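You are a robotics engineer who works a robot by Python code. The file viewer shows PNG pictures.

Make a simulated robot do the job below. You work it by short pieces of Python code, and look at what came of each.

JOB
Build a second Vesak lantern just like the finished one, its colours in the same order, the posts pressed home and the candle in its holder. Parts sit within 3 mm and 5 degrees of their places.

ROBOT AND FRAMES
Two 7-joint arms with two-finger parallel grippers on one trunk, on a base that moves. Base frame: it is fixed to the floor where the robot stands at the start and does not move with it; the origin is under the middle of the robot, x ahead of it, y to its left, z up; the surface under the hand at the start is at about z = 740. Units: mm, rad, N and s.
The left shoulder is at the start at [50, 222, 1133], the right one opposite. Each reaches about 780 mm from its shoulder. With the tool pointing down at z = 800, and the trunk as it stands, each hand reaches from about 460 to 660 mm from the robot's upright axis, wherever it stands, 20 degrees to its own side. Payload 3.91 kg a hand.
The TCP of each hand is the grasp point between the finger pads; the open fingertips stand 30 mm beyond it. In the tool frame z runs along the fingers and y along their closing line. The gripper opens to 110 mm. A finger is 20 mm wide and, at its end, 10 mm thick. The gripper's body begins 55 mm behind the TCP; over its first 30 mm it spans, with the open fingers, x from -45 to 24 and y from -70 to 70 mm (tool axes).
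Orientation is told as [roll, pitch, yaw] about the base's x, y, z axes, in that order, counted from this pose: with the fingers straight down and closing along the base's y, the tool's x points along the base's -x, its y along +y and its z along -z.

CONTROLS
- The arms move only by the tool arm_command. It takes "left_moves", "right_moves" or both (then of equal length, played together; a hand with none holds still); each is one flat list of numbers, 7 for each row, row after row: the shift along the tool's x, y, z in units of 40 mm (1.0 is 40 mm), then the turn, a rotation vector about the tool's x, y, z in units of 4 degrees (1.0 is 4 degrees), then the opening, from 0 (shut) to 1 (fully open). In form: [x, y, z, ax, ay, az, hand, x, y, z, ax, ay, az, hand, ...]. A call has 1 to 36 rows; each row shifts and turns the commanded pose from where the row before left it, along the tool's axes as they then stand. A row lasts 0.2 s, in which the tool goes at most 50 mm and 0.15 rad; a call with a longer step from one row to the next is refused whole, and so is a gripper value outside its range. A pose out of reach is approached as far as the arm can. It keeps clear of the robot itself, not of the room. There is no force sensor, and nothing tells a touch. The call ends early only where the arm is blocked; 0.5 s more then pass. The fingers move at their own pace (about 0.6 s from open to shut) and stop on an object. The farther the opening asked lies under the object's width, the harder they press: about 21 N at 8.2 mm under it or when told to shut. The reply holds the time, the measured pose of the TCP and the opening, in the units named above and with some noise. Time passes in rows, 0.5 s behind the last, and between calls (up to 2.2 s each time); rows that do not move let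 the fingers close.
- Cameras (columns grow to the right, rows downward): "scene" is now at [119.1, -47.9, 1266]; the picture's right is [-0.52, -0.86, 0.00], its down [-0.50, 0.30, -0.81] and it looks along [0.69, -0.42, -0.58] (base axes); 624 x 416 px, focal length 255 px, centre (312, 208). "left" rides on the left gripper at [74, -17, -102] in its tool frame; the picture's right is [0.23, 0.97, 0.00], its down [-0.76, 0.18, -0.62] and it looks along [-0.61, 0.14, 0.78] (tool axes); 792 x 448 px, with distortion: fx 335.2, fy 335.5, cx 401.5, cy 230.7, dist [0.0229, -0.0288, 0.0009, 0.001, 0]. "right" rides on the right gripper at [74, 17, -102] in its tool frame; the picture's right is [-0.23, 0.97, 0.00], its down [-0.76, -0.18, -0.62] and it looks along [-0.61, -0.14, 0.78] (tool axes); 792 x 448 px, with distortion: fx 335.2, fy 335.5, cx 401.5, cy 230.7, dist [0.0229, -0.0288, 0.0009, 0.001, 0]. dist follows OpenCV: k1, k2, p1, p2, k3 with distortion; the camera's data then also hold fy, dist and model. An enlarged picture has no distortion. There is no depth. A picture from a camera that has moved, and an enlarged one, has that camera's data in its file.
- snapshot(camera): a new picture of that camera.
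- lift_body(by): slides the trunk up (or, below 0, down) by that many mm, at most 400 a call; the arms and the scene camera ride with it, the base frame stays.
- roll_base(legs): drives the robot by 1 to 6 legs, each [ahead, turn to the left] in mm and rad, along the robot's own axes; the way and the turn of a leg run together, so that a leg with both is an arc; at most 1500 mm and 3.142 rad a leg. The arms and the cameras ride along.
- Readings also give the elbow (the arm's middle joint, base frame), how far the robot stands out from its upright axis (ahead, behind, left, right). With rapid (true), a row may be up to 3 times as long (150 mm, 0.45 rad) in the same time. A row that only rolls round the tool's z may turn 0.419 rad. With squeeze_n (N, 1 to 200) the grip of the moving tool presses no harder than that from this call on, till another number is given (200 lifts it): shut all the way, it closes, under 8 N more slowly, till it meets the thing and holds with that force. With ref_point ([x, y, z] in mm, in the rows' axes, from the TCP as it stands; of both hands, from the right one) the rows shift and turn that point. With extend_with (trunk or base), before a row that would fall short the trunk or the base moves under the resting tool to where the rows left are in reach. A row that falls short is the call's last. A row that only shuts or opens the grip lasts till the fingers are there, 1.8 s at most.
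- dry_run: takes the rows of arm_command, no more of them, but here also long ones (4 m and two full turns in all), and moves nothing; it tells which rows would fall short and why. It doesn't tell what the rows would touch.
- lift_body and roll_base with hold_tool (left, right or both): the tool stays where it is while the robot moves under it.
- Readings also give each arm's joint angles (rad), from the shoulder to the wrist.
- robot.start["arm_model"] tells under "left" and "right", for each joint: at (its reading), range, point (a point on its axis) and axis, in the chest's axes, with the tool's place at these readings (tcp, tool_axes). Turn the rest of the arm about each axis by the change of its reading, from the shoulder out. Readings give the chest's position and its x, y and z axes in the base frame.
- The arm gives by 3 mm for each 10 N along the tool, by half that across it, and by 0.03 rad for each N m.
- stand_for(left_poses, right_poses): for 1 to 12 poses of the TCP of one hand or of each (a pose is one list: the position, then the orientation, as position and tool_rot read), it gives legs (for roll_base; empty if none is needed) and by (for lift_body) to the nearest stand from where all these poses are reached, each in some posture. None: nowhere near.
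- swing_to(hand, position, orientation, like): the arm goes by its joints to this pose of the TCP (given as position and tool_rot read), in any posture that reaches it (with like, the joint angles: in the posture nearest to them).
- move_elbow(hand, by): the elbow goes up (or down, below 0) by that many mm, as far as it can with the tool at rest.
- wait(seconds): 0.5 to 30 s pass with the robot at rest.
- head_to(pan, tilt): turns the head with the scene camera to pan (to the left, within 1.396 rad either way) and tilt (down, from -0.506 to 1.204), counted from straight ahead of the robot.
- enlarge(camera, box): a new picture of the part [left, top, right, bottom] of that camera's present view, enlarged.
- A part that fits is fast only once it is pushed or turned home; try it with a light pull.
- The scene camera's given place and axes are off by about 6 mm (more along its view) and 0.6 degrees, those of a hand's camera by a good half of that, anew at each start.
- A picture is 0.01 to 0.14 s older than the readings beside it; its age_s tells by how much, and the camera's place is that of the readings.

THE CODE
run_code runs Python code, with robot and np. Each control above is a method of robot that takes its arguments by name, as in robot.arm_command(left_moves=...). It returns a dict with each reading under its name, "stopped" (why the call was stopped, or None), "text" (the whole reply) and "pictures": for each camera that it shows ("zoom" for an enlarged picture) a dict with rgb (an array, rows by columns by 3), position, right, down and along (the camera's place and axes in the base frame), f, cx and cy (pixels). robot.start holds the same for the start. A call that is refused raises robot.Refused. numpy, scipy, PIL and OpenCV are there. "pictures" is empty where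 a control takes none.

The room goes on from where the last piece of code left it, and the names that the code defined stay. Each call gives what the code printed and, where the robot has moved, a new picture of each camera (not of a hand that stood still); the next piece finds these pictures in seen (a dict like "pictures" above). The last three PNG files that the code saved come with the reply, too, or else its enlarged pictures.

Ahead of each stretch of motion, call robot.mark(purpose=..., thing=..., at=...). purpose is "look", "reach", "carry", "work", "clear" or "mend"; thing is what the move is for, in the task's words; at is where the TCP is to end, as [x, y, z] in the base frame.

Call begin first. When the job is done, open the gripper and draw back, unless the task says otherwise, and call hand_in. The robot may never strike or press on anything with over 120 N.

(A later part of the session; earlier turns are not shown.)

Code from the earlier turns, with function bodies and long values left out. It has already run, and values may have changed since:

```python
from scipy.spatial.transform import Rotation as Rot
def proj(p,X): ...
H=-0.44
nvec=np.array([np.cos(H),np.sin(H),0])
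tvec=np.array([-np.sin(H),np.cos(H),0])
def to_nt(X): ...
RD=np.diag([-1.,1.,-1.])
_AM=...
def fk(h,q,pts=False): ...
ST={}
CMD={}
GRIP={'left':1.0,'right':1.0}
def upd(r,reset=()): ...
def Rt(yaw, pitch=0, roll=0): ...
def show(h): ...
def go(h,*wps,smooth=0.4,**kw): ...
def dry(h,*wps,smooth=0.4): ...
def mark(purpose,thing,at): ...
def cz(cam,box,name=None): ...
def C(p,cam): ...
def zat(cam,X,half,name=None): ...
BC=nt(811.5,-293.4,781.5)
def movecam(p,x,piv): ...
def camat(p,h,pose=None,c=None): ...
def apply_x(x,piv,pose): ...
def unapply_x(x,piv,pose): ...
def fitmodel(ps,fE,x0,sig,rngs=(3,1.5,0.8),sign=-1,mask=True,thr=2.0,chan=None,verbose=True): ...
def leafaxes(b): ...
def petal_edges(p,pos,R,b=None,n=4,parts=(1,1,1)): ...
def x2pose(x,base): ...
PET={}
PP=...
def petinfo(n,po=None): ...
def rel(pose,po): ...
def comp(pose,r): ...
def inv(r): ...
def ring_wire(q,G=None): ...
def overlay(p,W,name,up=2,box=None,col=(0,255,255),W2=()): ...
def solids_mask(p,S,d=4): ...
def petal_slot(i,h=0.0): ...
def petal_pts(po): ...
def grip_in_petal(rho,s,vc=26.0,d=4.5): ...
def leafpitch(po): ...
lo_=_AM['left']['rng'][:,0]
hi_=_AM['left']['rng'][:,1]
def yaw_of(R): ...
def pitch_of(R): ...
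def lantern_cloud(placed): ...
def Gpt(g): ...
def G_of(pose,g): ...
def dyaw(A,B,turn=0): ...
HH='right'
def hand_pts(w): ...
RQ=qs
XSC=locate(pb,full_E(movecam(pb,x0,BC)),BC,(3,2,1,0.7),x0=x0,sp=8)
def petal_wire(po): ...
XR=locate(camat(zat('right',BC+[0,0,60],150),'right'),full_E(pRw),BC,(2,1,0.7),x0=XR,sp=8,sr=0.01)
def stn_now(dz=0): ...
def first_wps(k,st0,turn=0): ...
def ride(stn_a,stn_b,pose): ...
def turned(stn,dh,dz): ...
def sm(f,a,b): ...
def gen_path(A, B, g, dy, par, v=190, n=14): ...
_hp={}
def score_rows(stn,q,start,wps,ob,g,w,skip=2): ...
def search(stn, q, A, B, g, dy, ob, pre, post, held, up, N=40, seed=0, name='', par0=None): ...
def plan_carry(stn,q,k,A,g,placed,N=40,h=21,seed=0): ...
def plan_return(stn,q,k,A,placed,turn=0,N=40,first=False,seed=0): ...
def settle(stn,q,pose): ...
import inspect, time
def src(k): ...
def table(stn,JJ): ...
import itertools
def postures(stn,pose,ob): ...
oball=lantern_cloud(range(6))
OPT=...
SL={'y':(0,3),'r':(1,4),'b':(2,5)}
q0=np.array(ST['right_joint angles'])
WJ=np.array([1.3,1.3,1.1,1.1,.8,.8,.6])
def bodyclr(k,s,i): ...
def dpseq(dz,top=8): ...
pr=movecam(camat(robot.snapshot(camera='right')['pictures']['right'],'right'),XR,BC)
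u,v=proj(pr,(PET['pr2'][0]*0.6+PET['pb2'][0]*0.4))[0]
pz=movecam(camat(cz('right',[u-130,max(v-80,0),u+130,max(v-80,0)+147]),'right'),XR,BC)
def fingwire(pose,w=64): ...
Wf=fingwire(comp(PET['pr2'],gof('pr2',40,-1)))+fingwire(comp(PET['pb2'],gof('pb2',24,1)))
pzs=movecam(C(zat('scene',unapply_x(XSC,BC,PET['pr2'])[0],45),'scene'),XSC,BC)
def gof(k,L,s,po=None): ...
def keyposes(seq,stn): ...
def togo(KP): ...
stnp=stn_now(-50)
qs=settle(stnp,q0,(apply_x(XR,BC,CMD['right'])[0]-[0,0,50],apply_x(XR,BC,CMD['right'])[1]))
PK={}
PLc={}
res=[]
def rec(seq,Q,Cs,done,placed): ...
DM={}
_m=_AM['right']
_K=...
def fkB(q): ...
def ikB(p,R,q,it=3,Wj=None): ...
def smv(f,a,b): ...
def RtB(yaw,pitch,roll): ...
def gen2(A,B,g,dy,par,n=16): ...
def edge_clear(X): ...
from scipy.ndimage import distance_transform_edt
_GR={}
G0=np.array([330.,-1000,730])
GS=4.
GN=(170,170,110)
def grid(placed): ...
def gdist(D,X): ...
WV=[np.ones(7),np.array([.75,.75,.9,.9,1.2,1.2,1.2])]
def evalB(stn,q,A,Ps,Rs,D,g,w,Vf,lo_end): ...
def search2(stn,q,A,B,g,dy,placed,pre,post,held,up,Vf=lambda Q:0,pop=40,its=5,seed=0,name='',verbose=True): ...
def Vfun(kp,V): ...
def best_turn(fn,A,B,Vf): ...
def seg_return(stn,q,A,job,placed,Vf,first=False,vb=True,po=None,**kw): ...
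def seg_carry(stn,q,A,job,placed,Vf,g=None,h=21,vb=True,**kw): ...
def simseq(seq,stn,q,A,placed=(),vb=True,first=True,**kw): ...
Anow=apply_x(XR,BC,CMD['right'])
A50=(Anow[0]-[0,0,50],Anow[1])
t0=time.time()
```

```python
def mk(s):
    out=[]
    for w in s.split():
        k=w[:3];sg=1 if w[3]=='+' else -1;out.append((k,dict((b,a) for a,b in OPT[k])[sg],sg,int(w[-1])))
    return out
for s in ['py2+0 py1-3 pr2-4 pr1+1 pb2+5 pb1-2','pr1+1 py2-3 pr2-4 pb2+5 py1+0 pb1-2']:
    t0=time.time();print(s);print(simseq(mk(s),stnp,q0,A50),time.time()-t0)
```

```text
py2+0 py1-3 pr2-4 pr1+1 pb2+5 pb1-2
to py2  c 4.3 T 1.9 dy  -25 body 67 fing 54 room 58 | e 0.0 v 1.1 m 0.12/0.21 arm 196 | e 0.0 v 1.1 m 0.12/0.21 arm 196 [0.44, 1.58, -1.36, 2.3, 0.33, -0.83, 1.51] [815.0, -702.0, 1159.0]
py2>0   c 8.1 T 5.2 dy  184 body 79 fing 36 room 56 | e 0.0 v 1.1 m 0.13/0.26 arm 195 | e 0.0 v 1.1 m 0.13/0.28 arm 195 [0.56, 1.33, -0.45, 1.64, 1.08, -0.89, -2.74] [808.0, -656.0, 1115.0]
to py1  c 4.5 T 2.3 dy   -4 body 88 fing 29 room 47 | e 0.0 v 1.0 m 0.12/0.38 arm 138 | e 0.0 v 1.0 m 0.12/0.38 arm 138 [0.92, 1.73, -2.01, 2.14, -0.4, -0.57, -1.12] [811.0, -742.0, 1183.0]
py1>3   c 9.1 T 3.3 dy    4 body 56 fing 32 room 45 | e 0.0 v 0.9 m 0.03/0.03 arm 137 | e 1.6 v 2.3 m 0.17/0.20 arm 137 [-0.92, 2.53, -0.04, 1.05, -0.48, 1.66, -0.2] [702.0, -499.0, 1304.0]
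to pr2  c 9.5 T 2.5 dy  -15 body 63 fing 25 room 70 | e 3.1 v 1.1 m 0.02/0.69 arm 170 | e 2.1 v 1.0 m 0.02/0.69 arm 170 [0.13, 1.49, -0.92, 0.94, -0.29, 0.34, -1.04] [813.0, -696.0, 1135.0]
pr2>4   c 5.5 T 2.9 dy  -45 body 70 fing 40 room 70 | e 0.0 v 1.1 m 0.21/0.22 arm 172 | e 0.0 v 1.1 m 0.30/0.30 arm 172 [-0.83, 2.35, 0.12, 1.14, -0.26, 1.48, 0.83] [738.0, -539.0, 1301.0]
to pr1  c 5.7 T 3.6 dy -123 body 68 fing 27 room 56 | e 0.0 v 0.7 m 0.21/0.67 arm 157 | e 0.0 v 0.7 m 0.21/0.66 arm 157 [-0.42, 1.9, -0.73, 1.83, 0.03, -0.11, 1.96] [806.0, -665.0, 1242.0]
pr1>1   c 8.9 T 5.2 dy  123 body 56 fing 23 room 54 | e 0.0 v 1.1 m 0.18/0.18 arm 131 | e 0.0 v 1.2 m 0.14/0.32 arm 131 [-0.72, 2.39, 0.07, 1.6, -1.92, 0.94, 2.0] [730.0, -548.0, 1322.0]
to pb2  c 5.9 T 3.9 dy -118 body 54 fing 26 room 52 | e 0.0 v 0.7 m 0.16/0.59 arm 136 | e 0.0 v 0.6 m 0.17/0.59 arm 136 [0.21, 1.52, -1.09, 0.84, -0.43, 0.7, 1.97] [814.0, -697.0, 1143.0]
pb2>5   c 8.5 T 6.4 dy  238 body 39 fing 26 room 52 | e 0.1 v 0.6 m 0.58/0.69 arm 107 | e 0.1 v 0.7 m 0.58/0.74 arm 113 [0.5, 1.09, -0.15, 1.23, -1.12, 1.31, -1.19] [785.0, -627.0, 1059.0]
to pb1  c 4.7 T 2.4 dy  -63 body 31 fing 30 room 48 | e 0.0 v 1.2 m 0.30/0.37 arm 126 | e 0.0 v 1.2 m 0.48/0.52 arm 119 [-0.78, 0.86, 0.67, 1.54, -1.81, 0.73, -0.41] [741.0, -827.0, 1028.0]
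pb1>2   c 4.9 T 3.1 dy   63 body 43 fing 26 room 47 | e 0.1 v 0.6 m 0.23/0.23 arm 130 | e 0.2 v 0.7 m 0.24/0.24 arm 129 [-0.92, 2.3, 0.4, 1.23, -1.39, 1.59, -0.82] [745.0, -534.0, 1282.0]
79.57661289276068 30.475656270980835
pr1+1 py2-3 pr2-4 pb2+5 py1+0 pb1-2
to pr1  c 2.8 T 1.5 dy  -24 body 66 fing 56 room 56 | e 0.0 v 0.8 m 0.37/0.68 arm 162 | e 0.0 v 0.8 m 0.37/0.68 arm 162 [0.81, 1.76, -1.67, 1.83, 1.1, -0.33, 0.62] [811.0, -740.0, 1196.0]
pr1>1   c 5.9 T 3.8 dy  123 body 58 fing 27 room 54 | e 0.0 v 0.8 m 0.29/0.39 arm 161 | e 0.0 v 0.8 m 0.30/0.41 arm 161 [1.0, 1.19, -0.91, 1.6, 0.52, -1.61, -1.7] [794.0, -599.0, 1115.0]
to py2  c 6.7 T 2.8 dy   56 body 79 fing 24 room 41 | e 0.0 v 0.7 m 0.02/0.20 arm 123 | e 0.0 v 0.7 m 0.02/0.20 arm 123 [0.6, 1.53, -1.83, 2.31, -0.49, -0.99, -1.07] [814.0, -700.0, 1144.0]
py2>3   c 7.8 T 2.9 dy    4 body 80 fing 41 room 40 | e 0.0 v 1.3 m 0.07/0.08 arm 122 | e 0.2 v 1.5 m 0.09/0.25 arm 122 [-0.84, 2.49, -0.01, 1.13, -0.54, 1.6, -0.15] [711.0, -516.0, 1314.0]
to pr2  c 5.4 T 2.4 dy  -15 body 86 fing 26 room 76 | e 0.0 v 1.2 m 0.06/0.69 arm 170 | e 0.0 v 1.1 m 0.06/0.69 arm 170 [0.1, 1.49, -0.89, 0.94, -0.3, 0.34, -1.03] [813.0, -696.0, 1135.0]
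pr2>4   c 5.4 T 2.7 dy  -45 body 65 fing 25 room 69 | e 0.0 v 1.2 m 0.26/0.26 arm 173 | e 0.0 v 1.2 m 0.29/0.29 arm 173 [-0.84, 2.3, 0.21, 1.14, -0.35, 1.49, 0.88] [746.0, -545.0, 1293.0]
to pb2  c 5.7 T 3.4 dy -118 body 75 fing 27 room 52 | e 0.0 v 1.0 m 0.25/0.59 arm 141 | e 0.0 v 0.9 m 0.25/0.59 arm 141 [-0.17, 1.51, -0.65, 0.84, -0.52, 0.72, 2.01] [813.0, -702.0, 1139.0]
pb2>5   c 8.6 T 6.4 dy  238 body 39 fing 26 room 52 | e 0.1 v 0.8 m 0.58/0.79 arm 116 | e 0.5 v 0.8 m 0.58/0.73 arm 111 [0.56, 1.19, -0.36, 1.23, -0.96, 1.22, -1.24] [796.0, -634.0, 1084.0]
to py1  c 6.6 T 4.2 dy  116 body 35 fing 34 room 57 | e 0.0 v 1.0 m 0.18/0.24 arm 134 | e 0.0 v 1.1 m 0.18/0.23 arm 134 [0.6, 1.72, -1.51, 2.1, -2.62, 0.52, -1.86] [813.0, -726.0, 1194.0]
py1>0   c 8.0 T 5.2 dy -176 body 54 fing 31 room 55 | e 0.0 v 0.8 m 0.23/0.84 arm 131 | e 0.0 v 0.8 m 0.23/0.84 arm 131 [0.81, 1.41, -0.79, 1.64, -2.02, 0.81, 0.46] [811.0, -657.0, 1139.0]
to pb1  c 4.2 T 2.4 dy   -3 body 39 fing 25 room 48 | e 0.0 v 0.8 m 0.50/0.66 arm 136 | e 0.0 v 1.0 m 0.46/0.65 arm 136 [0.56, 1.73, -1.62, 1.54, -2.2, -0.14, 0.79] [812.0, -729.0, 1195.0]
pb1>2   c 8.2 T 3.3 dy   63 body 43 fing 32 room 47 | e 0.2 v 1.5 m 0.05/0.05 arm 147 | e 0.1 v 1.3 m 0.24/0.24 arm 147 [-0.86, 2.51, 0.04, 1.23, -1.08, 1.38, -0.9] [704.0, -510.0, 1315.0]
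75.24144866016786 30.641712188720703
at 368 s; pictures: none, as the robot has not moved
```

```python
for s in ['pr2+1 pb2+5 pr1-4 py2-3 pb1-2 py1-0','pr1-4 py2-3 py1-0 pr2+1 pb2+5 pb1-2']:
    t0=time.time();print(s);print(simseq(mk(s),stnp,q0,A50),time.time()-t0)
```

```text
pr2+1 pb2+5 pr1-4 py2-3 pb1-2 py1-0
to pr2  c 3.4 T 1.8 dy  -37 body 102 fing 70 room 68 | e 0.0 v 0.7 m 0.31/0.38 arm 168 | e 0.0 v 0.7 m 0.31/0.38 arm 168 [0.61, 1.47, -1.35, 0.85, 2.48, -0.5, -0.71] [813.0, -680.0, 1133.0]
pr2>1   c 5.8 T 4.0 dy  135 body 83 fing 32 room 67 | e 0.0 v 0.6 m 0.36/0.39 arm 169 | e 0.0 v 0.6 m 0.33/0.36 arm 169 [1.16, 1.19, -0.99, 1.48, 0.76, -1.62, -1.8] [795.0, -591.0, 1132.0]
to pb2  c 7.5 T 3.9 dy -118 body 90 fing 31 room 52 | e 0.0 v 1.2 m 0.12/0.16 arm 149 | e 0.0 v 0.9 m 0.12/0.12 arm 149 [0.16, 1.52, -1.04, 0.84, 2.7, -0.71, -1.17] [814.0, -698.0, 1143.0]
pb2>5   c 9.4 T 6.8 dy  238 body 46 fing 28 room 52 | e 0.1 v 0.8 m 0.16/0.30 arm 130 | e 0.2 v 0.8 m 0.16/0.30 arm 130 [-0.85, 2.16, -0.03, 1.23, 0.58, 1.07, -2.07] [773.0, -573.0, 1266.0]
to pr1  c 5.3 T 2.8 dy  -63 body 35 fing 24 room 47 | e 0.0 v 1.4 m 0.22/0.30 arm 142 | e 0.0 v 1.2 m 0.22/0.55 arm 142 [1.35, 1.85, -2.27, 1.87, -0.09, -0.2, -1.52] [802.0, -781.0, 1174.0]
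pr1>4   c 19.3 T 2.9 dy  -57 body 51 fing 30 room 46 | e 0.0 v 1.7 m 0.18/0.18 arm 141 | e 55.3 v 1.6 m 0.02/0.02 arm 141 [-0.97, 2.2, 0.47, 1.05, 2.68, -1.62, -2.2] [763.0, -548.0, 1261.0]
to py2  c 7.0 T 3.3 dy   56 body 54 fing 31 room 41 | e 0.1 v 1.0 m 0.05/0.20 arm 101 | e 0.1 v 1.1 m 0.05/0.20 arm 106 [-0.87, 0.36, 0.3, 2.31, 0.22, -0.75, -2.8] [612.0, -899.0, 979.0]
py2>3   c 26.0 T 2.3 dy    4 body 65 fing 24 room 40 | e 6.0 v 1.0 m 0.02/0.02 arm 100 | e 19.2 v 0.9 m 0.02/0.02 arm 100 [-1.13, 2.09, 0.94, 1.13, 1.94, -1.94, -2.98] [777.0, -558.0, 1231.0]
to pb1  c 39.3 T 2.2 dy   -3 body 67 fing 27 room 48 | e 143.4 v 0.8 m 0.02/0.02 arm 150 | e 143.3 v 0.9 m 0.02/0.02 arm 150 [-1.09, 1.08, 0.63, 1.54, 1.56, -0.45, -2.98] [778.0, -818.0, 1098.0]
pb1>2   c 46.6 T 4.4 dy   63 body 43 fing 25 room 47 | e 599.7 v 3.9 m 0.02/0.21 arm 149 | e 328.3 v 4.5 m -0.20/0.02 arm 154 [-0.94, 2.27, 0.47, 1.23, -1.45, 1.63, -0.82] [750.0, -537.0, 1274.0]
to py1  c 6.0 T 3.3 dy  -64 body 53 fing 29 room 47 | e 0.0 v 1.0 m 0.16/0.38 arm 98 | e 0.0 v 1.0 m 0.16/0.38 arm 103 [-0.71, 0.32, 0.6, 2.14, -2.46, 0.92, -0.11] [611.0, -869.0, 951.0]
py1>0   c 9.6 T 5.5 dy  184 body 54 fing 24 room 45 | e 0.0 v 0.6 m 0.14/0.14 arm 97 | e 0.0 v 0.7 m 0.15/0.18 arm 96 [-1.02, 1.89, 0.9, 1.44, -1.56, 0.9, -2.81] [801.0, -613.0, 1219.0]
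185.10167979573473 22.84247064590454
pr1-4 py2-3 py1-0 pr2+1 pb2+5 pb1-2
to pr1  c 5.8 T 4.4 dy  156 body 83 fing 46 room 47 | e 0.0 v 1.0 m 0.18/0.60 arm 142 | e 0.0 v 0.9 m 0.18/0.64 arm 142 [0.95, 1.79, -1.96, 1.87, -0.53, -0.24, -0.98] [808.0, -755.0, 1193.0]
pr1>4   c 19.4 T 3.2 dy  -57 body 74 fing 27 room 46 | e 0.0 v 1.5 m 0.17/0.17 arm 141 | e 73.4 v 1.8 m 0.02/0.02 arm 141 [-0.97, 2.21, 0.45, 1.05, 2.69, -1.61, -2.21] [762.0, -548.0, 1262.0]
to py2  c 7.2 T 3.6 dy   56 body 57 fing 36 room 41 | e 0.0 v 1.0 m 0.06/0.20 arm 103 | e 0.0 v 1.0 m 0.06/0.20 arm 107 [-0.88, 0.39, 0.29, 2.31, 0.2, -0.74, -2.75] [621.0, -899.0, 983.0]
py2>3   c 25.9 T 2.3 dy    4 body 65 fing 28 room 40 | e 6.0 v 1.1 m 0.02/0.02 arm 101 | e 19.1 v 0.9 m 0.02/0.02 arm 101 [-1.13, 2.09, 0.94, 1.13, 1.94, -1.94, -2.98] [777.0, -558.0, 1231.0]
to py1  c 37.2 T 2.4 dy   -4 body 57 fing 24 room 47 | e 19.8 v 1.0 m 0.02/0.21 arm 123 | e 19.6 v 1.0 m 0.02/0.14 arm 130 [-0.95, 0.67, 0.48, 2.14, 0.56, -0.68, -2.79] [696.0, -880.0, 1024.0]
py1>0   c 8.5 T 5.4 dy -176 body 56 fing 33 room 45 | e 0.0 v 0.9 m 0.14/0.26 arm 122 | e 0.0 v 1.0 m 0.14/0.31 arm 121 [-0.9, 1.93, 0.72, 1.44, 1.64, -0.85, 0.32] [798.0, -611.0, 1233.0]
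to pr2  c 4.3 T 2.5 dy  -15 body 59 fing 37 room 68 | e 0.0 v 0.8 m 0.33/0.60 arm 169 | e 0.0 v 1.4 m 0.31/0.60 arm 169 [-0.14, 1.18, 0.15, 0.85, 1.55, -0.8, -0.47] [793.0, -708.0, 1060.0]
pr2>1   c 5.6 T 4.0 dy  135 body 61 fing 34 room 67 | e 0.0 v 0.6 m 0.39/0.39 arm 169 | e 0.0 v 0.6 m 0.36/0.36 arm 169 [-0.75, 2.17, 0.35, 1.48, 1.36, -1.09, -1.51] [767.0, -577.0, 1286.0]
to pb2  c 5.6 T 3.7 dy -118 body 75 fing 24 room 52 | e 0.0 v 0.7 m 0.38/0.59 arm 152 | e 0.0 v 0.6 m 0.38/0.59 arm 152 [-0.18, 1.0, 0.63, 0.84, 1.23, -1.21, -0.91] [773.0, -722.0, 1021.0]
pb2>5   c 10.8 T 7.6 dy  238 body 39 fing 36 room 52 | e 0.3 v 0.8 m 0.20/0.23 arm 130 | e 0.6 v 1.2 m 0.22/0.25 arm 130 [-0.92, 1.95, 0.34, 1.23, 0.16, 0.99, -1.83] [797.0, -607.0, 1228.0]
to pb1  c 5.2 T 2.7 dy  -63 body 35 fing 26 room 48 | e 0.0 v 1.3 m 0.30/0.74 arm 141 | e 0.0 v 1.4 m 0.28/0.53 arm 119 [0.82, 1.74, -1.82, 1.54, 0.67, 0.11, -2.12] [811.0, -739.0, 1189.0]
pb1>2   c 20.3 T 3.3 dy   63 body 43 fing 35 room 47 | e 0.3 v 1.9 m 0.12/0.12 arm 147 | e 80.2 v 2.4 m 0.02/0.02 arm 147 [-0.86, 2.44, 0.15, 1.23, -1.18, 1.45, -0.86] [719.0, -519.0, 1306.0]
155.86659000037326 19.06479811668396
at 368 s; pictures: none, as the robot has not moved
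```

```python
stn0=stn_now()
for s in ['pr1+1 py2+0 py1-3 pr2-4','pr1+1 py2-3 py1+0 pr2-4','py2+0 pr1+1 py1-3 pr2-4','py2+0 py1-3 pr1+1 pr2-4']:
    t0=time.time();print(s);print(simseq(mk(s),stn0,q0,Anow),time.time()-t0)
```

```text
pr1+1 py2+0 py1-3 pr2-4
to pr1  c 3.2 T 1.7 dy  -24 body 66 fing 54 room 56 | e 0.0 v 0.8 m 0.38/0.79 arm 162 | e 0.0 v 0.8 m 0.38/0.81 arm 162 [0.79, 1.62, -1.77, 1.7, 0.85, -0.24, 0.88] [815.0, -713.0, 1216.0]
pr1>1   c 6.1 T 3.8 dy  123 body 66 fing 27 room 54 | e 0.0 v 1.2 m 0.33/0.52 arm 161 | e 0.0 v 1.2 m 0.33/0.52 arm 161 [1.06, 1.21, -1.16, 1.58, 0.54, -1.49, -1.56] [796.0, -600.0, 1170.0]
to py2  c 6.5 T 4.0 dy -124 body 94 fing 30 room 58 | e 0.0 v 0.9 m 0.14/0.36 arm 196 | e 0.0 v 1.0 m 0.14/0.36 arm 196 [0.59, 1.45, -1.62, 2.16, 0.19, -0.79, 1.62] [812.0, -683.0, 1176.0]
py2>0   c 7.8 T 5.2 dy  184 body 54 fing 26 room 56 | e 0.0 v 1.0 m 0.25/0.44 arm 195 | e 0.0 v 1.0 m 0.25/0.42 arm 195 [1.1, 1.42, -1.28, 1.62, 1.06, -0.62, -2.56] [812.0, -653.0, 1198.0]
to py1  c 4.4 T 2.4 dy   -4 body 70 fing 26 room 47 | e 0.0 v 1.1 m 0.14/0.44 arm 138 | e 0.0 v 1.1 m 0.14/0.51 arm 138 [0.91, 1.56, -2.13, 1.98, -0.57, -0.64, -0.89] [815.0, -703.0, 1201.0]
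py1>3   c 8.5 T 3.3 dy    4 body 56 fing 29 room 45 | e 0.0 v 1.4 m 0.09/0.09 arm 137 | e 0.6 v 1.7 m 0.08/0.08 arm 137 [-1.04, 2.47, 0.07, 1.04, -0.55, 1.59, -0.16] [714.0, -494.0, 1325.0]
to pr2  c 5.4 T 2.6 dy  -15 body 63 fing 29 room 76 | e 0.0 v 0.8 m 0.07/0.48 arm 180 | e 0.0 v 0.8 m 0.07/0.48 arm 180 [0.0, 1.25, -0.52, 0.73, -0.72, 0.43, -0.94] [797.0, -694.0, 1118.0]
pr2>4   c 5.6 T 2.8 dy  -45 body 65 fing 26 room 76 | e 0.0 v 1.1 m 0.21/0.21 arm 180 | e 0.0 v 1.1 m 0.19/0.19 arm 180 [-0.95, 2.34, 0.15, 1.14, -0.25, 1.38, 0.79] [741.0, -527.0, 1328.0]
47.553878963948215 12.52412724494934
pr1+1 py2-3 py1+0 pr2-4
to pr1  c 3.2 T 1.7 dy  -24 body 66 fing 54 room 56 | e 0.0 v 0.8 m 0.38/0.79 arm 162 | e 0.0 v 0.8 m 0.38/0.81 arm 162 [0.79, 1.62, -1.77, 1.7, 0.85, -0.24, 0.88] [815.0, -713.0, 1216.0]
pr1>1   c 6.2 T 3.8 dy  123 body 52 fing 30 room 54 | e 0.0 v 1.2 m 0.29/0.53 arm 161 | e 0.0 v 1.2 m 0.29/0.52 arm 161 [1.11, 1.21, -1.22, 1.58, 0.56, -1.48, -1.54] [796.0, -599.0, 1175.0]
to py2  c 4.9 T 2.5 dy   56 body 93 fing 28 room 41 | e 0.0 v 1.1 m 0.12/0.38 arm 123 | e 0.0 v 1.1 m 0.12/0.38 arm 123 [0.69, 1.38, -2.0, 2.14, -0.57, -1.02, -0.94] [808.0, -671.0, 1159.0]
py2>3   c 7.6 T 2.8 dy    4 body 80 fing 45 room 40 | e 0.0 v 1.3 m 0.12/0.12 arm 121 | e 0.1 v 2.3 m 0.15/0.15 arm 121 [-0.96, 2.44, 0.06, 1.13, -0.58, 1.51, -0.12] [721.0, -508.0, 1337.0]
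to py1  c 7.7 T 5.2 dy -184 body 46 fing 27 room 57 | e 0.1 v 0.6 m 0.10/0.54 arm 164 | e 0.5 v 1.1 m 0.10/0.54 arm 164 [0.51, 1.58, -1.52, 1.97, 0.33, -0.49, 1.45] [815.0, -704.0, 1209.0]
py1>0   c 8.1 T 5.3 dy  184 body 54 fing 31 room 55 | e 0.0 v 1.1 m 0.18/0.39 arm 131 | e 0.0 v 1.1 m 0.18/0.39 arm 131 [0.75, 1.39, -0.87, 1.62, 1.04, -0.68, -2.62] [810.0, -656.0, 1181.0]
to pr2  c 5.0 T 2.7 dy  -15 body 45 fing 34 room 76 | e 0.0 v 1.0 m 0.44/0.48 arm 136 | e 0.0 v 1.0 m 0.44/0.48 arm 136 [0.49, 1.34, -1.41, 0.73, 0.07, 0.38, -1.34] [805.0, -669.0, 1147.0]
pr2>4   c 6.0 T 3.0 dy  -45 body 65 fing 29 room 43 | e 0.0 v 1.1 m 0.29/0.32 arm 129 | e 0.0 v 1.3 m 0.19/0.21 arm 129 [1.57, 1.15, -1.67, 1.14, -1.06, 1.69, 1.18] [789.0, -571.0, 1221.0]
48.74406416460917 9.562806129455566
py2+0 pr1+1 py1-3 pr2-4
to py2  c 4.0 T 2.0 dy  -25 body 82 fing 72 room 58 | e 0.0 v 1.1 m 0.23/0.36 arm 196 | e 0.0 v 1.1 m 0.23/0.36 arm 196 [0.61, 1.45, -1.64, 2.16, 0.19, -0.79, 1.62] [812.0, -683.0, 1177.0]
py2>0   c 7.8 T 5.2 dy  184 body 66 fing 26 room 56 | e 0.0 v 1.0 m 0.25/0.44 arm 195 | e 0.0 v 1.0 m 0.25/0.43 arm 195 [1.12, 1.42, -1.3, 1.62, 1.06, -0.62, -2.56] [812.0, -653.0, 1199.0]
to pr1  c 7.4 T 5.3 dy -183 body 57 fing 27 room 56 | e 0.0 v 0.9 m 0.42/0.63 arm 162 | e 0.0 v 0.9 m 0.42/0.67 arm 162 [0.96, 1.63, -1.93, 1.7, 0.87, -0.24, 0.85] [815.0, -715.0, 1215.0]
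pr1>1   c 6.6 T 3.8 dy  123 body 56 fing 26 room 54 | e 0.0 v 1.6 m 0.39/0.55 arm 161 | e 0.0 v 1.6 m 0.39/0.55 arm 161 [1.23, 1.23, -1.37, 1.58, 0.59, -1.46, -1.51] [798.0, -598.0, 1186.0]
to py1  c 4.4 T 2.3 dy   56 body 74 fing 26 room 47 | e 0.0 v 0.7 m 0.15/0.51 arm 138 | e 0.0 v 0.7 m 0.15/0.48 arm 138 [0.84, 1.56, -2.06, 1.98, -0.57, -0.64, -0.89] [815.0, -703.0, 1201.0]
py1>3   c 8.4 T 3.1 dy    4 body 56 fing 24 room 45 | e 0.0 v 1.5 m 0.07/0.08 arm 137 | e 0.1 v 1.5 m 0.08/0.08 arm 137 [-1.04, 2.49, 0.04, 1.04, -0.52, 1.58, -0.17] [711.0, -491.0, 1326.0]
to pr2  c 5.6 T 2.4 dy  -15 body 63 fing 27 room 75 | e 0.0 v 0.7 m 0.05/0.48 arm 176 | e 0.0 v 0.7 m 0.05/0.48 arm 176 [0.03, 1.26, -0.59, 0.73, -0.65, 0.42, -0.98] [798.0, -692.0, 1122.0]
pr2>4   c 5.8 T 2.8 dy  -45 body 65 fing 38 room 76 | e 0.0 v 1.1 m 0.20/0.20 arm 180 | e 0.0 v 1.1 m 0.19/0.19 arm 180 [-0.95, 2.31, 0.2, 1.14, -0.31, 1.39, 0.82] [747.0, -532.0, 1324.0]
49.89548888012522 11.477651357650757
py2+0 py1-3 pr1+1 pr2-4
to py2  c 4.0 T 2.0 dy  -25 body 82 fing 72 room 58 | e 0.0 v 1.1 m 0.23/0.36 arm 196 | e 0.0 v 1.1 m 0.23/0.36 arm 196 [0.61, 1.45, -1.64, 2.16, 0.19, -0.79, 1.62] [812.0, -683.0, 1177.0]
py2>0   c 7.8 T 5.2 dy  184 body 66 fing 26 room 56 | e 0.0 v 1.0 m 0.25/0.44 arm 195 | e 0.0 v 1.0 m 0.25/0.43 arm 195 [1.12, 1.42, -1.3, 1.62, 1.06, -0.62, -2.56] [812.0, -653.0, 1199.0]
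to py1  c 4.4 T 2.4 dy   -4 body 84 fing 26 room 47 | e 0.0 v 1.1 m 0.14/0.42 arm 138 | e 0.0 v 1.1 m 0.14/0.48 arm 138 [0.93, 1.56, -2.15, 1.98, -0.57, -0.64, -0.89] [815.0, -703.0, 1201.0]
py1>3   c 8.8 T 2.9 dy    4 body 56 fing 25 room 45 | e 0.0 v 0.9 m 0.04/0.04 arm 137 | e 0.1 v 1.7 m 0.08/0.08 arm 137 [-1.04, 2.53, -0.03, 1.04, -0.46, 1.56, -0.2] [704.0, -486.0, 1329.0]
to pr1  c 8.2 T 5.1 dy -183 body 63 fing 27 room 56 | e 0.1 v 0.8 m 0.02/0.72 arm 157 | e 0.0 v 0.7 m 0.02/0.81 arm 157 [-0.43, 1.66, -0.63, 1.7, 0.6, -0.18, 1.21] [815.0, -692.0, 1229.0]
pr1>1   c 9.9 T 4.7 dy  123 body 56 fing 26 room 54 | e 1.3 v 2.6 m 0.25/0.25 arm 160 | e 0.1 v 2.9 m 0.06/0.23 arm 137 [-0.89, 2.32, 0.18, 1.58, -2.06, 0.97, 2.09] [744.0, -537.0, 1336.0]
to pr2  c 5.5 T 2.4 dy   45 body 54 fing 29 room 76 | e 0.0 v 1.4 m 0.24/0.48 arm 170 | e 0.0 v 1.5 m 0.25/0.48 arm 170 [0.26, 1.32, -1.04, 0.73, -0.22, 0.38, -1.19] [803.0, -679.0, 1138.0]
pr2>4   c 6.5 T 3.0 dy  -45 body 65 fing 26 room 76 | e 0.0 v 1.3 m 0.20/0.20 arm 180 | e 0.1 v 1.3 m 0.19/0.19 arm 180 [-0.94, 2.37, 0.09, 1.14, -0.2, 1.38, 0.76] [736.0, -523.0, 1332.0]
55.04647428596359 10.014647245407104
at 368 s; pictures: none, as the robot has not moved
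```

```python
SEQ=mk('pr1+1 py2+0 py1-3 pr2-4 pb2+5 pb1-2');DONEP=[]
def qnow(): return np.array(ST['right_joint angles'])
def tocmd(wps,x=None):
    out=[]
    for w in wps:
        P,R=unapply_x(XR if x is None else x,BC,(w['p'],w['R']));out.append(dict(w,p=P,R=R))
    return out
def Vs(seq,stn,j):
    KP=keyposes(seq,stn);KP=[k for k in itertools.takewhile(lambda k:k is not None and len(k[0]),KP)];V=togo(KP);return Vfun(KP[j],V[j])
stn=stn_now();job=SEQ[0]
wps,qe,c=seg_return(stn,qnow(),apply_x(XR,BC,CMD['right']),job,DONEP,Vs(SEQ[:4],stn,0),first=True,pop=60,its=7)
wc=tocmd(wps)
for j,w in enumerate(wc): w['g']=GRIP['right']+(0.58-GRIP['right'])*min(1,(j+1)/10)
r=dry('right',*wc)
print([to_nt(w['p']).round().tolist() for w in wc[::3]])
```

```text
to pr1  c 3.2 T 1.7 dy  -24 body 67 fing 58 room 56 | e 0.0 v 1.0 m 0.38/0.79 arm 162 | e 0.0 v 1.0 m 0.38/0.81 arm 162 [0.8, 1.62, -1.78, 1.7, 0.85, -0.24, 0.87] [815.0, -713.0, 1216.0]
dry 12 every row is in reach
[[846.0, -476.0, 1114.0], [847.0, -478.0, 1114.0], [846.0, -479.0, 1076.0], [843.0, -477.0, 981.0], [838.0, -474.0, 883.0], [836.0, -472.0, 839.0]]
at 368 s; pictures: scene
```

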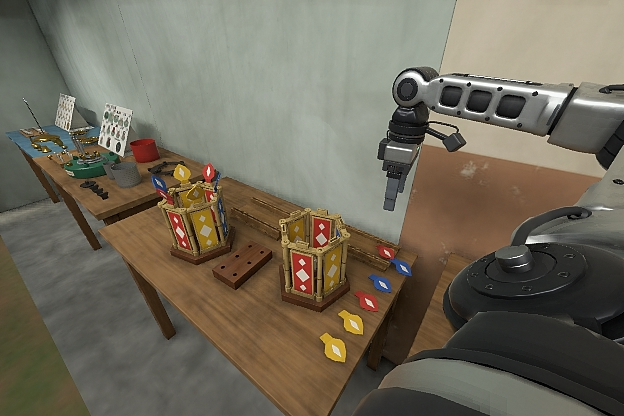

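```python
k,L,s,i=job
mark('reach','red petal',unapply_x(XR,BC,comp(PET[k],gof(k,L,s)))[0])
r=go('right',*wc)
print('predicted',qe.round(2))
def see_petal(k,po0=None,name='a1.png',sig=(3,3,1.5,.02,.02,.05),half=200):
    po0=po0 or unapply_x(XR,BC,PET[k])
    p=camat(zat('right',po0[0]+po0[1]@[0,4,14],half),'right')
    x=fitmodel(p,lambda p,x:petal_edges(p,*x2pose(x,po0),n=6),np.zeros(6),sig,(5,3,2,1,0.6),sign=0,thr=4)
    po=x2pose(x,po0);print('shift',to_nt(x[:3]).round(2),'turn',to_nt(np.degrees(x[3:])).round(2));petinfo(k,po)
    return p,po
p,po=see_petal(k)
G=comp(po,gof(k,L,s,po));overlay(p,petal_wire(po),'a1.png',2,W2=fingwire(G))
print('grasp',to_nt(G[0]),'from hover',to_nt(G[0]-CMD['right'][0]))
```

```text
right t 370.9 ntz [ 835.37 -472.6   804.5 ] err(ntz) [-0.77 -0.65  0.83] rot err deg [-0.17, 0.19, -0.16] w 63.9 elbow [ 809.25 -706.61 1218.9 ] chest z 1222.8 q [0.738, 1.623, -1.719, 1.702, 0.873, -0.237, 0.862] stopped None
predicted [ 0.8   1.62 -1.78  1.7   0.85 -0.24  0.87]
fit n 98 inl 87 med 0.101
shift [-0.5   0.63 -0.97] turn [-0.18  0.36 -0.18]
pr1 joint [ 843.14 -442.55  746.98] tip [ 828.42 -498.39  739.85] wide [ 810.42 -460.83  743.9 ] [ 862.6  -474.56  743.64] stem end [ 860.72 -421.96  739.32] [ 837.9  -415.96  739.43] bearing -105 stem pitch 17 roll 0
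grasp [ 835.66 -471.43  770.82] from hover [ -0.48   0.52 -32.85]
at 371 s; pictures: scene, right, a1.png
```

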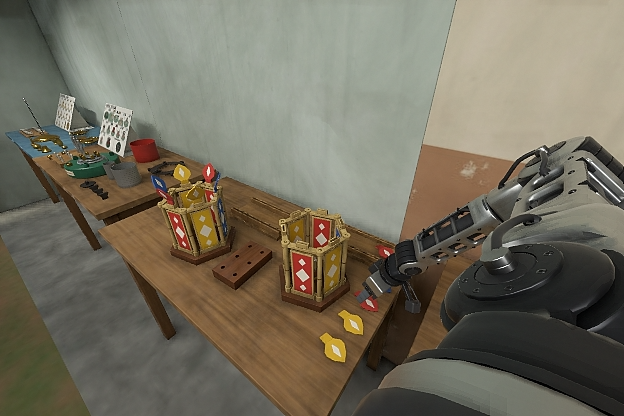

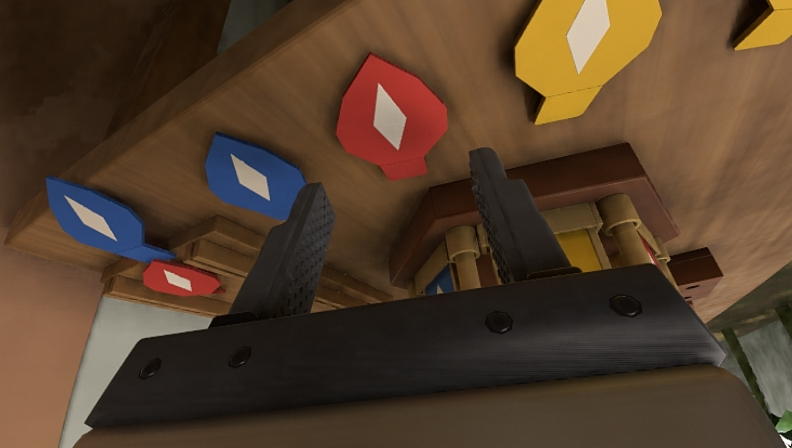

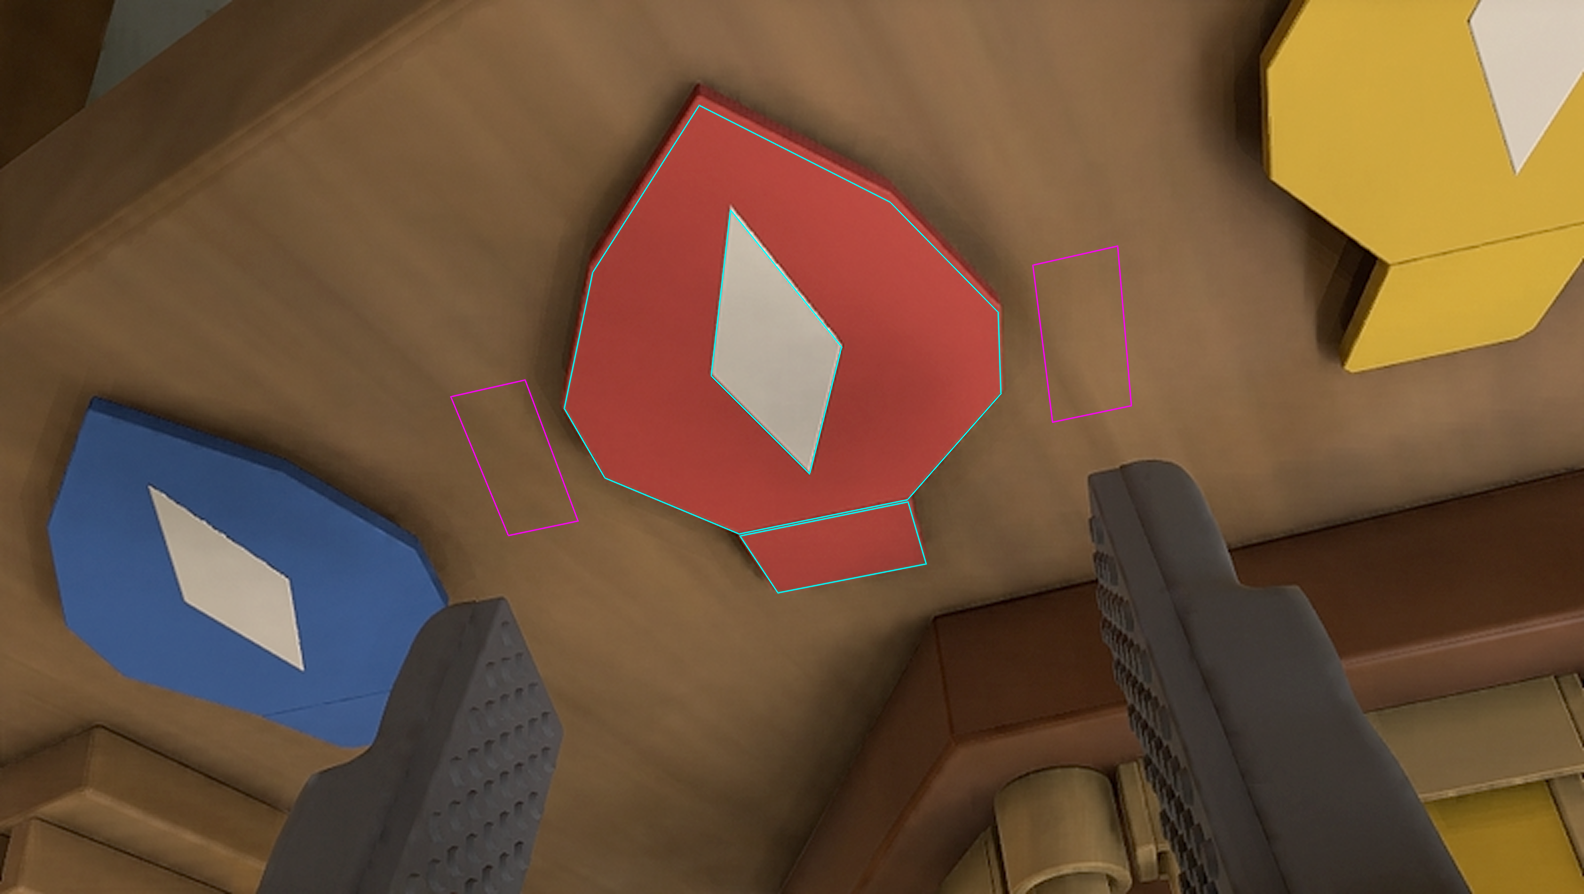

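```python
r=go('right',dict(p=G[0]+[0,0,8],R=G[1],v=70),dict(p=G[0],v=30))
p,po2=see_petal(k,po,half=220)
overlay(p,petal_wire(po2),'a1.png',2,W2=fingwire(CMD['right'],ST['right_width']))
gg=rel(po2,CMD['right']);l,ln=leafaxes(PP)
def padinfo(po,pose):
    gg=rel(po,pose);l,ln=leafaxes(PP)
    for sx in (10,-10):
        c=gg[0]+gg[1]@[sx,0,30];print(' fingertip corner: across %.2f along leaf %.2f below leaf %.2f z %.1f'%(c[0],c@l,c@ln,(pose[0]+pose[1]@[sx,0,30])[2]))
padinfo(po2,CMD['right'])
```

```text
right t 372.5 ntz [ 834.65 -470.84  772.3 ] err(ntz) [-1.01  0.6   1.48] rot err deg [0.16, 0.11, 0.04] w 63.9 elbow [ 810.64 -689.6  1193.2 ] chest z 1222.8 q [0.696, 1.527, -1.749, 1.604, 0.623, -0.176, 1.127] stopped None
fit n 89 inl 76 med 0.054
shift [1.25 0.58 0.27] turn [-0.24  0.11 -0.1 ]
pr1 joint [ 844.39 -441.98  747.25] tip [ 829.55 -497.82  740.38] wide [ 811.63 -460.21  744.3 ] [ 863.78 -474.03  744.01] stem end [ 861.99 -421.45  739.47] [ 839.18 -415.4   739.6 ] bearing -105 stem pitch 18 roll 0
 fingertip corner: across 1.00 along leaf 28.38 below leaf 4.59 z 739.3
 fingertip corner: across 1.04 along leaf 9.28 below leaf -1.33 z 747.5
at 372 s; pictures: scene, right, a1.png
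```

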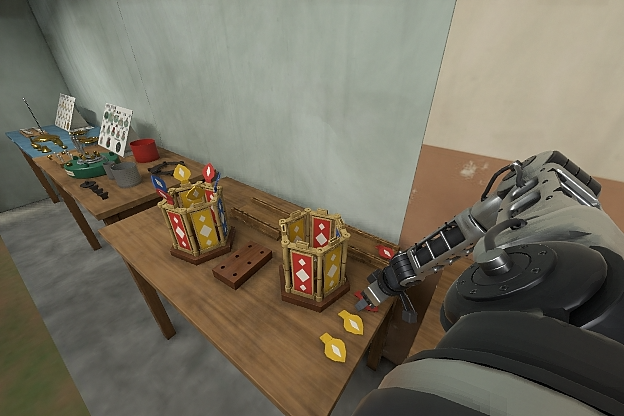

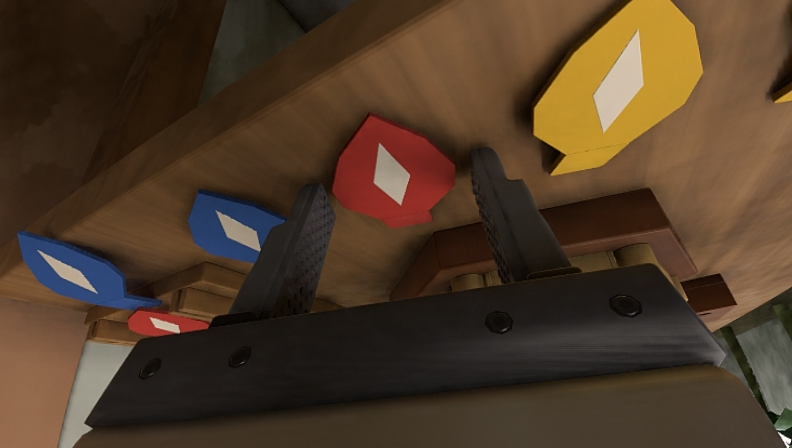

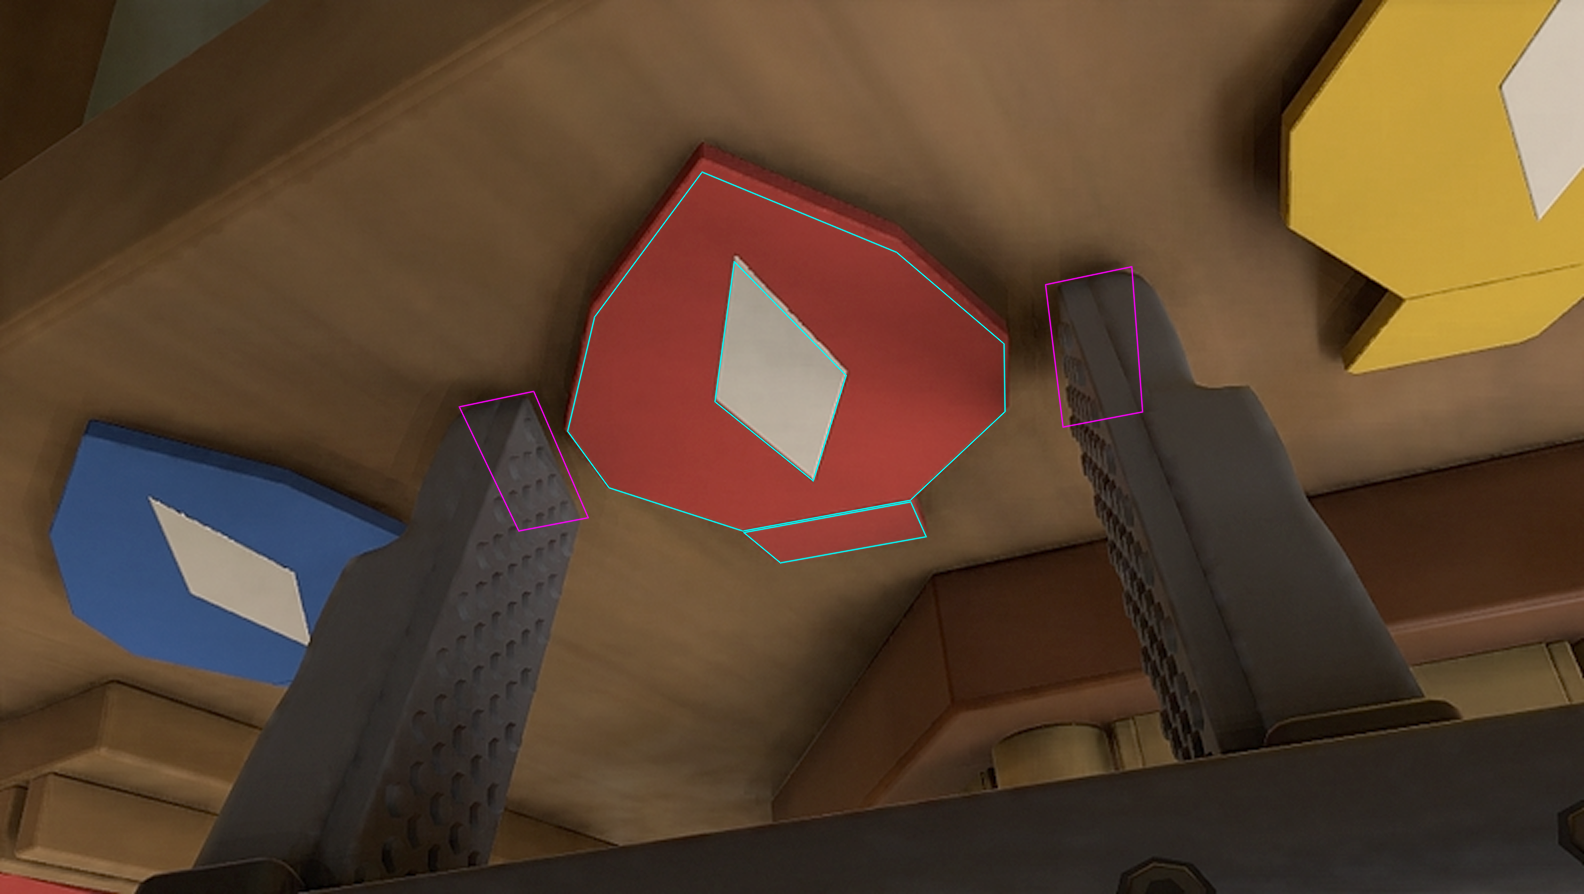

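```python
def shut(N=10):
    r=upd(robot.arm_command(right_moves=[0,0,0,0,0,0,0.],squeeze_n=N));GRIP['right']=0.;show('right');return r
r=shut()
def finger_solids(pose,w):
    P,R=pose;S=[]
    for s_ in (1,-1):
        S.append(np.array([[x,s_*y,z] for x in(-10,10) for y in(w/2+0.5,w/2+12) for z in(8,30)])@R.T+P);S.append(np.array([[x,s_*y,z] for x in(-14,14) for y in(w/2+0.5,w/2+19) for z in(-55,8)])@R.T+P)
    S.append(np.array([[x,y,z] for x in(-26,24) for y in(-64,64) for z in(-85,-55)])@R.T+P)
    return S
def see_held_petal(hr0,name='a1.png',sig=(2,2,2,.05,.05,.05),half=200,rngs=(3,2,1,0.6)):
    po0=comp(CMD['right'],hr0);p=camat(zat('right',po0[0]+po0[1]@[0,4,10],half),'right')
    m=solids_mask(p,finger_solids(CMD['right'],ST['right_width']),3)
    x=fitmodel(p,lambda p,x:petal_edges(p,*x2pose(x,po0),n=7),np.zeros(6),sig,rngs,sign=0,thr=4,mask=m)
    po=x2pose(x,po0);Rt_=CMD['right'][1];print('in hand: shift (tool)',(Rt_.T@x[:3]).round(2),'turn (tool)',(Rt_.T@np.degrees(x[3:])).round(2))
    if name: overlay(p,petal_wire(po),name,2)
    return rel(CMD['right'],po),p
hr,p=see_held_petal(rel(CMD['right'],po2));padinfo(comp(CMD['right'],hr),CMD['right'])
```

```text
right t 373.6 ntz [ 834.69 -470.7   772.3 ] err(ntz) [-0.96  0.73  1.48] rot err deg [0.16, 0.11, 0.04] w 52.6 elbow [ 810.64 -689.6  1193.2 ] chest z 1222.8 q [0.695, 1.527, -1.749, 1.604, 0.623, -0.176, 1.129] stopped None
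fit n 89 inl 79 med 0.052
in hand: shift (tool) [-0.28  0.58 -0.1 ] turn (tool) [-0.27 -0.02  0.54]
 fingertip corner: across 0.16 along leaf 28.62 below leaf 4.76 z 739.3
 fingertip corner: across 0.39 along leaf 9.52 below leaf -1.15 z 747.5
at 374 s; pictures: scene, right, a1.png
```

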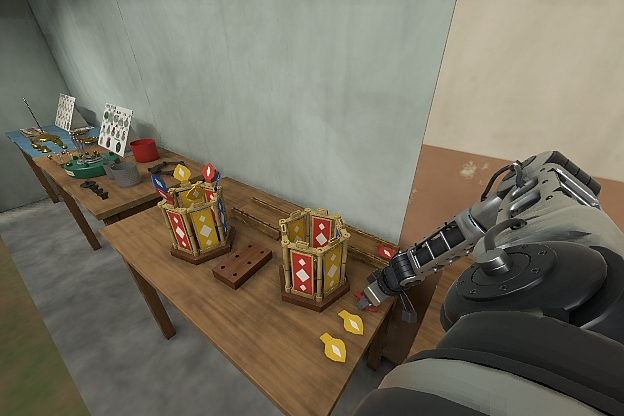

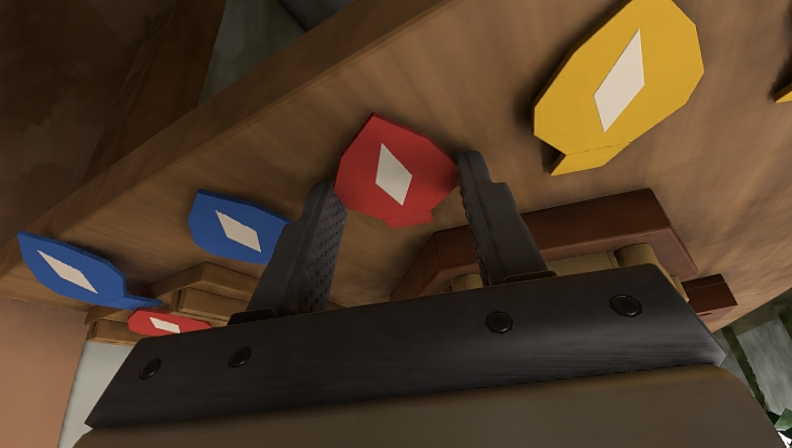

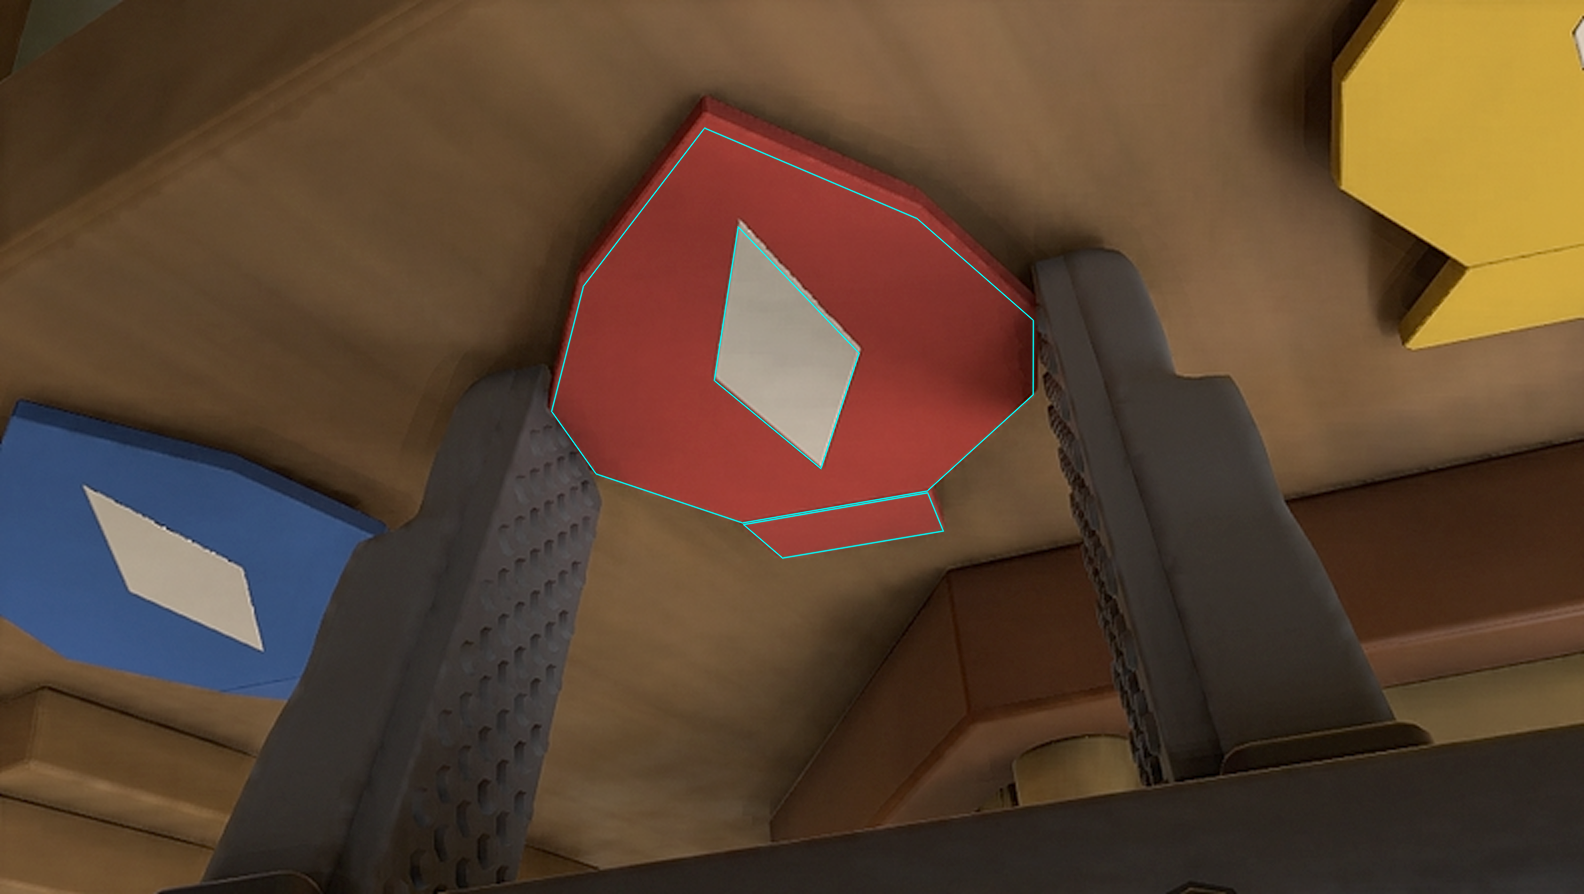

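```python
stn=stn_now();g=inv(hr)
wps,qe,c=seg_carry(stn,qnow(),apply_x(XR,BC,CMD['right']),job,DONEP,Vs(SEQ[:4],stn,1),g=g,h=22,pop=60,its=7)
wc=tocmd(wps);r=dry('right',*wc)
for w in wc[::2]+wc[-1:]: print(to_nt(w['p']).round(),round(yaw_of(w['R'])),round(pitch_of(w['R'])))
```

```text
pr1>1   c 6.0 T 3.8 dy  124 body 57 fing 24 room 54 | e 0.0 v 1.2 m 0.42/0.52 arm 161 | e 0.0 v 1.2 m 0.42/0.51 arm 161 [1.05, 1.21, -1.12, 1.57, 0.55, -1.49, -1.59] [796.0, -601.0, 1169.0]
dry 23 every row is in reach
[ 836. -471.  801.] 75 24
[ 838. -477.  836.] 77 20
[ 844. -472.  914.] 89 8
[ 857. -439.  996.] 114 -8
[ 865. -382. 1049.] 147 -26
[ 868. -328. 1052.] 174 -40
[ 870. -292. 1049.] -171 -47
[ 871. -273. 1042.] -163 -49
[ 870. -267. 1038.] -161 -48
[ 870. -267. 1026.] -161 -48
at 374 s; pictures: scene
```

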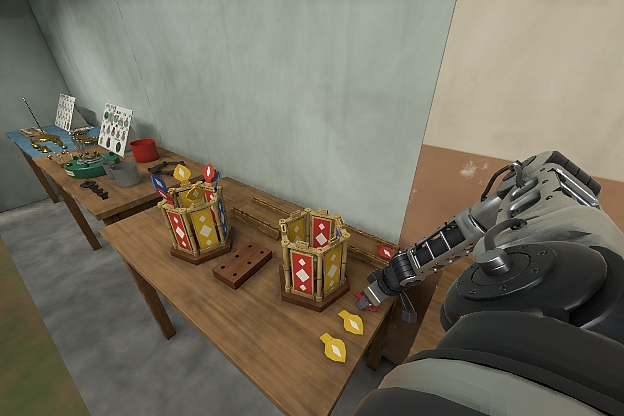

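```python
mark('carry','red petal',unapply_x(XR,BC,comp(petal_slot(i,0),g))[0])
r=go('right',*wc);print('predicted',qe.round(2))
hr1,p=see_held_petal(hr,name=None,half=260)
pm=movecam(p,XR,BC)
overlay(pm,petal_wire(apply_x(XR,BC,comp(CMD['right'],hr1))),'a1.png',2,W2=ring_wire(RQ))
pzs=movecam(C(zat('scene',unapply_x(XSC,BC,petal_slot(i,5))[0],40),'scene'),XSC,BC)
overlay(pzs,petal_wire(apply_x(XR,BC,comp(CMD['right'],hr1))),'a2.png',2,W2=ring_wire(RQ))
```

```text
right t 378.5 ntz [ 869.37 -268.03 1025.4 ] err(ntz) [-1.07 -0.76 -0.64] rot err deg [0.04, 0.22, -0.09] w 52.6 elbow [ 791.81 -594.9  1175.  ] chest z 1221.3 q [1.122, 1.222, -1.218, 1.581, 0.574, -1.484, -1.56] stopped None
predicted [ 1.05  1.21 -1.12  1.57  0.55 -1.49 -1.59]
fit n 96 inl 96 med 0.079
in hand: shift (tool) [ 1.25  0.5  -2.  ] turn (tool) [ 0.32 -1.36 -0.19]
at 379 s; pictures: scene, right, a1.png, a2.png
```

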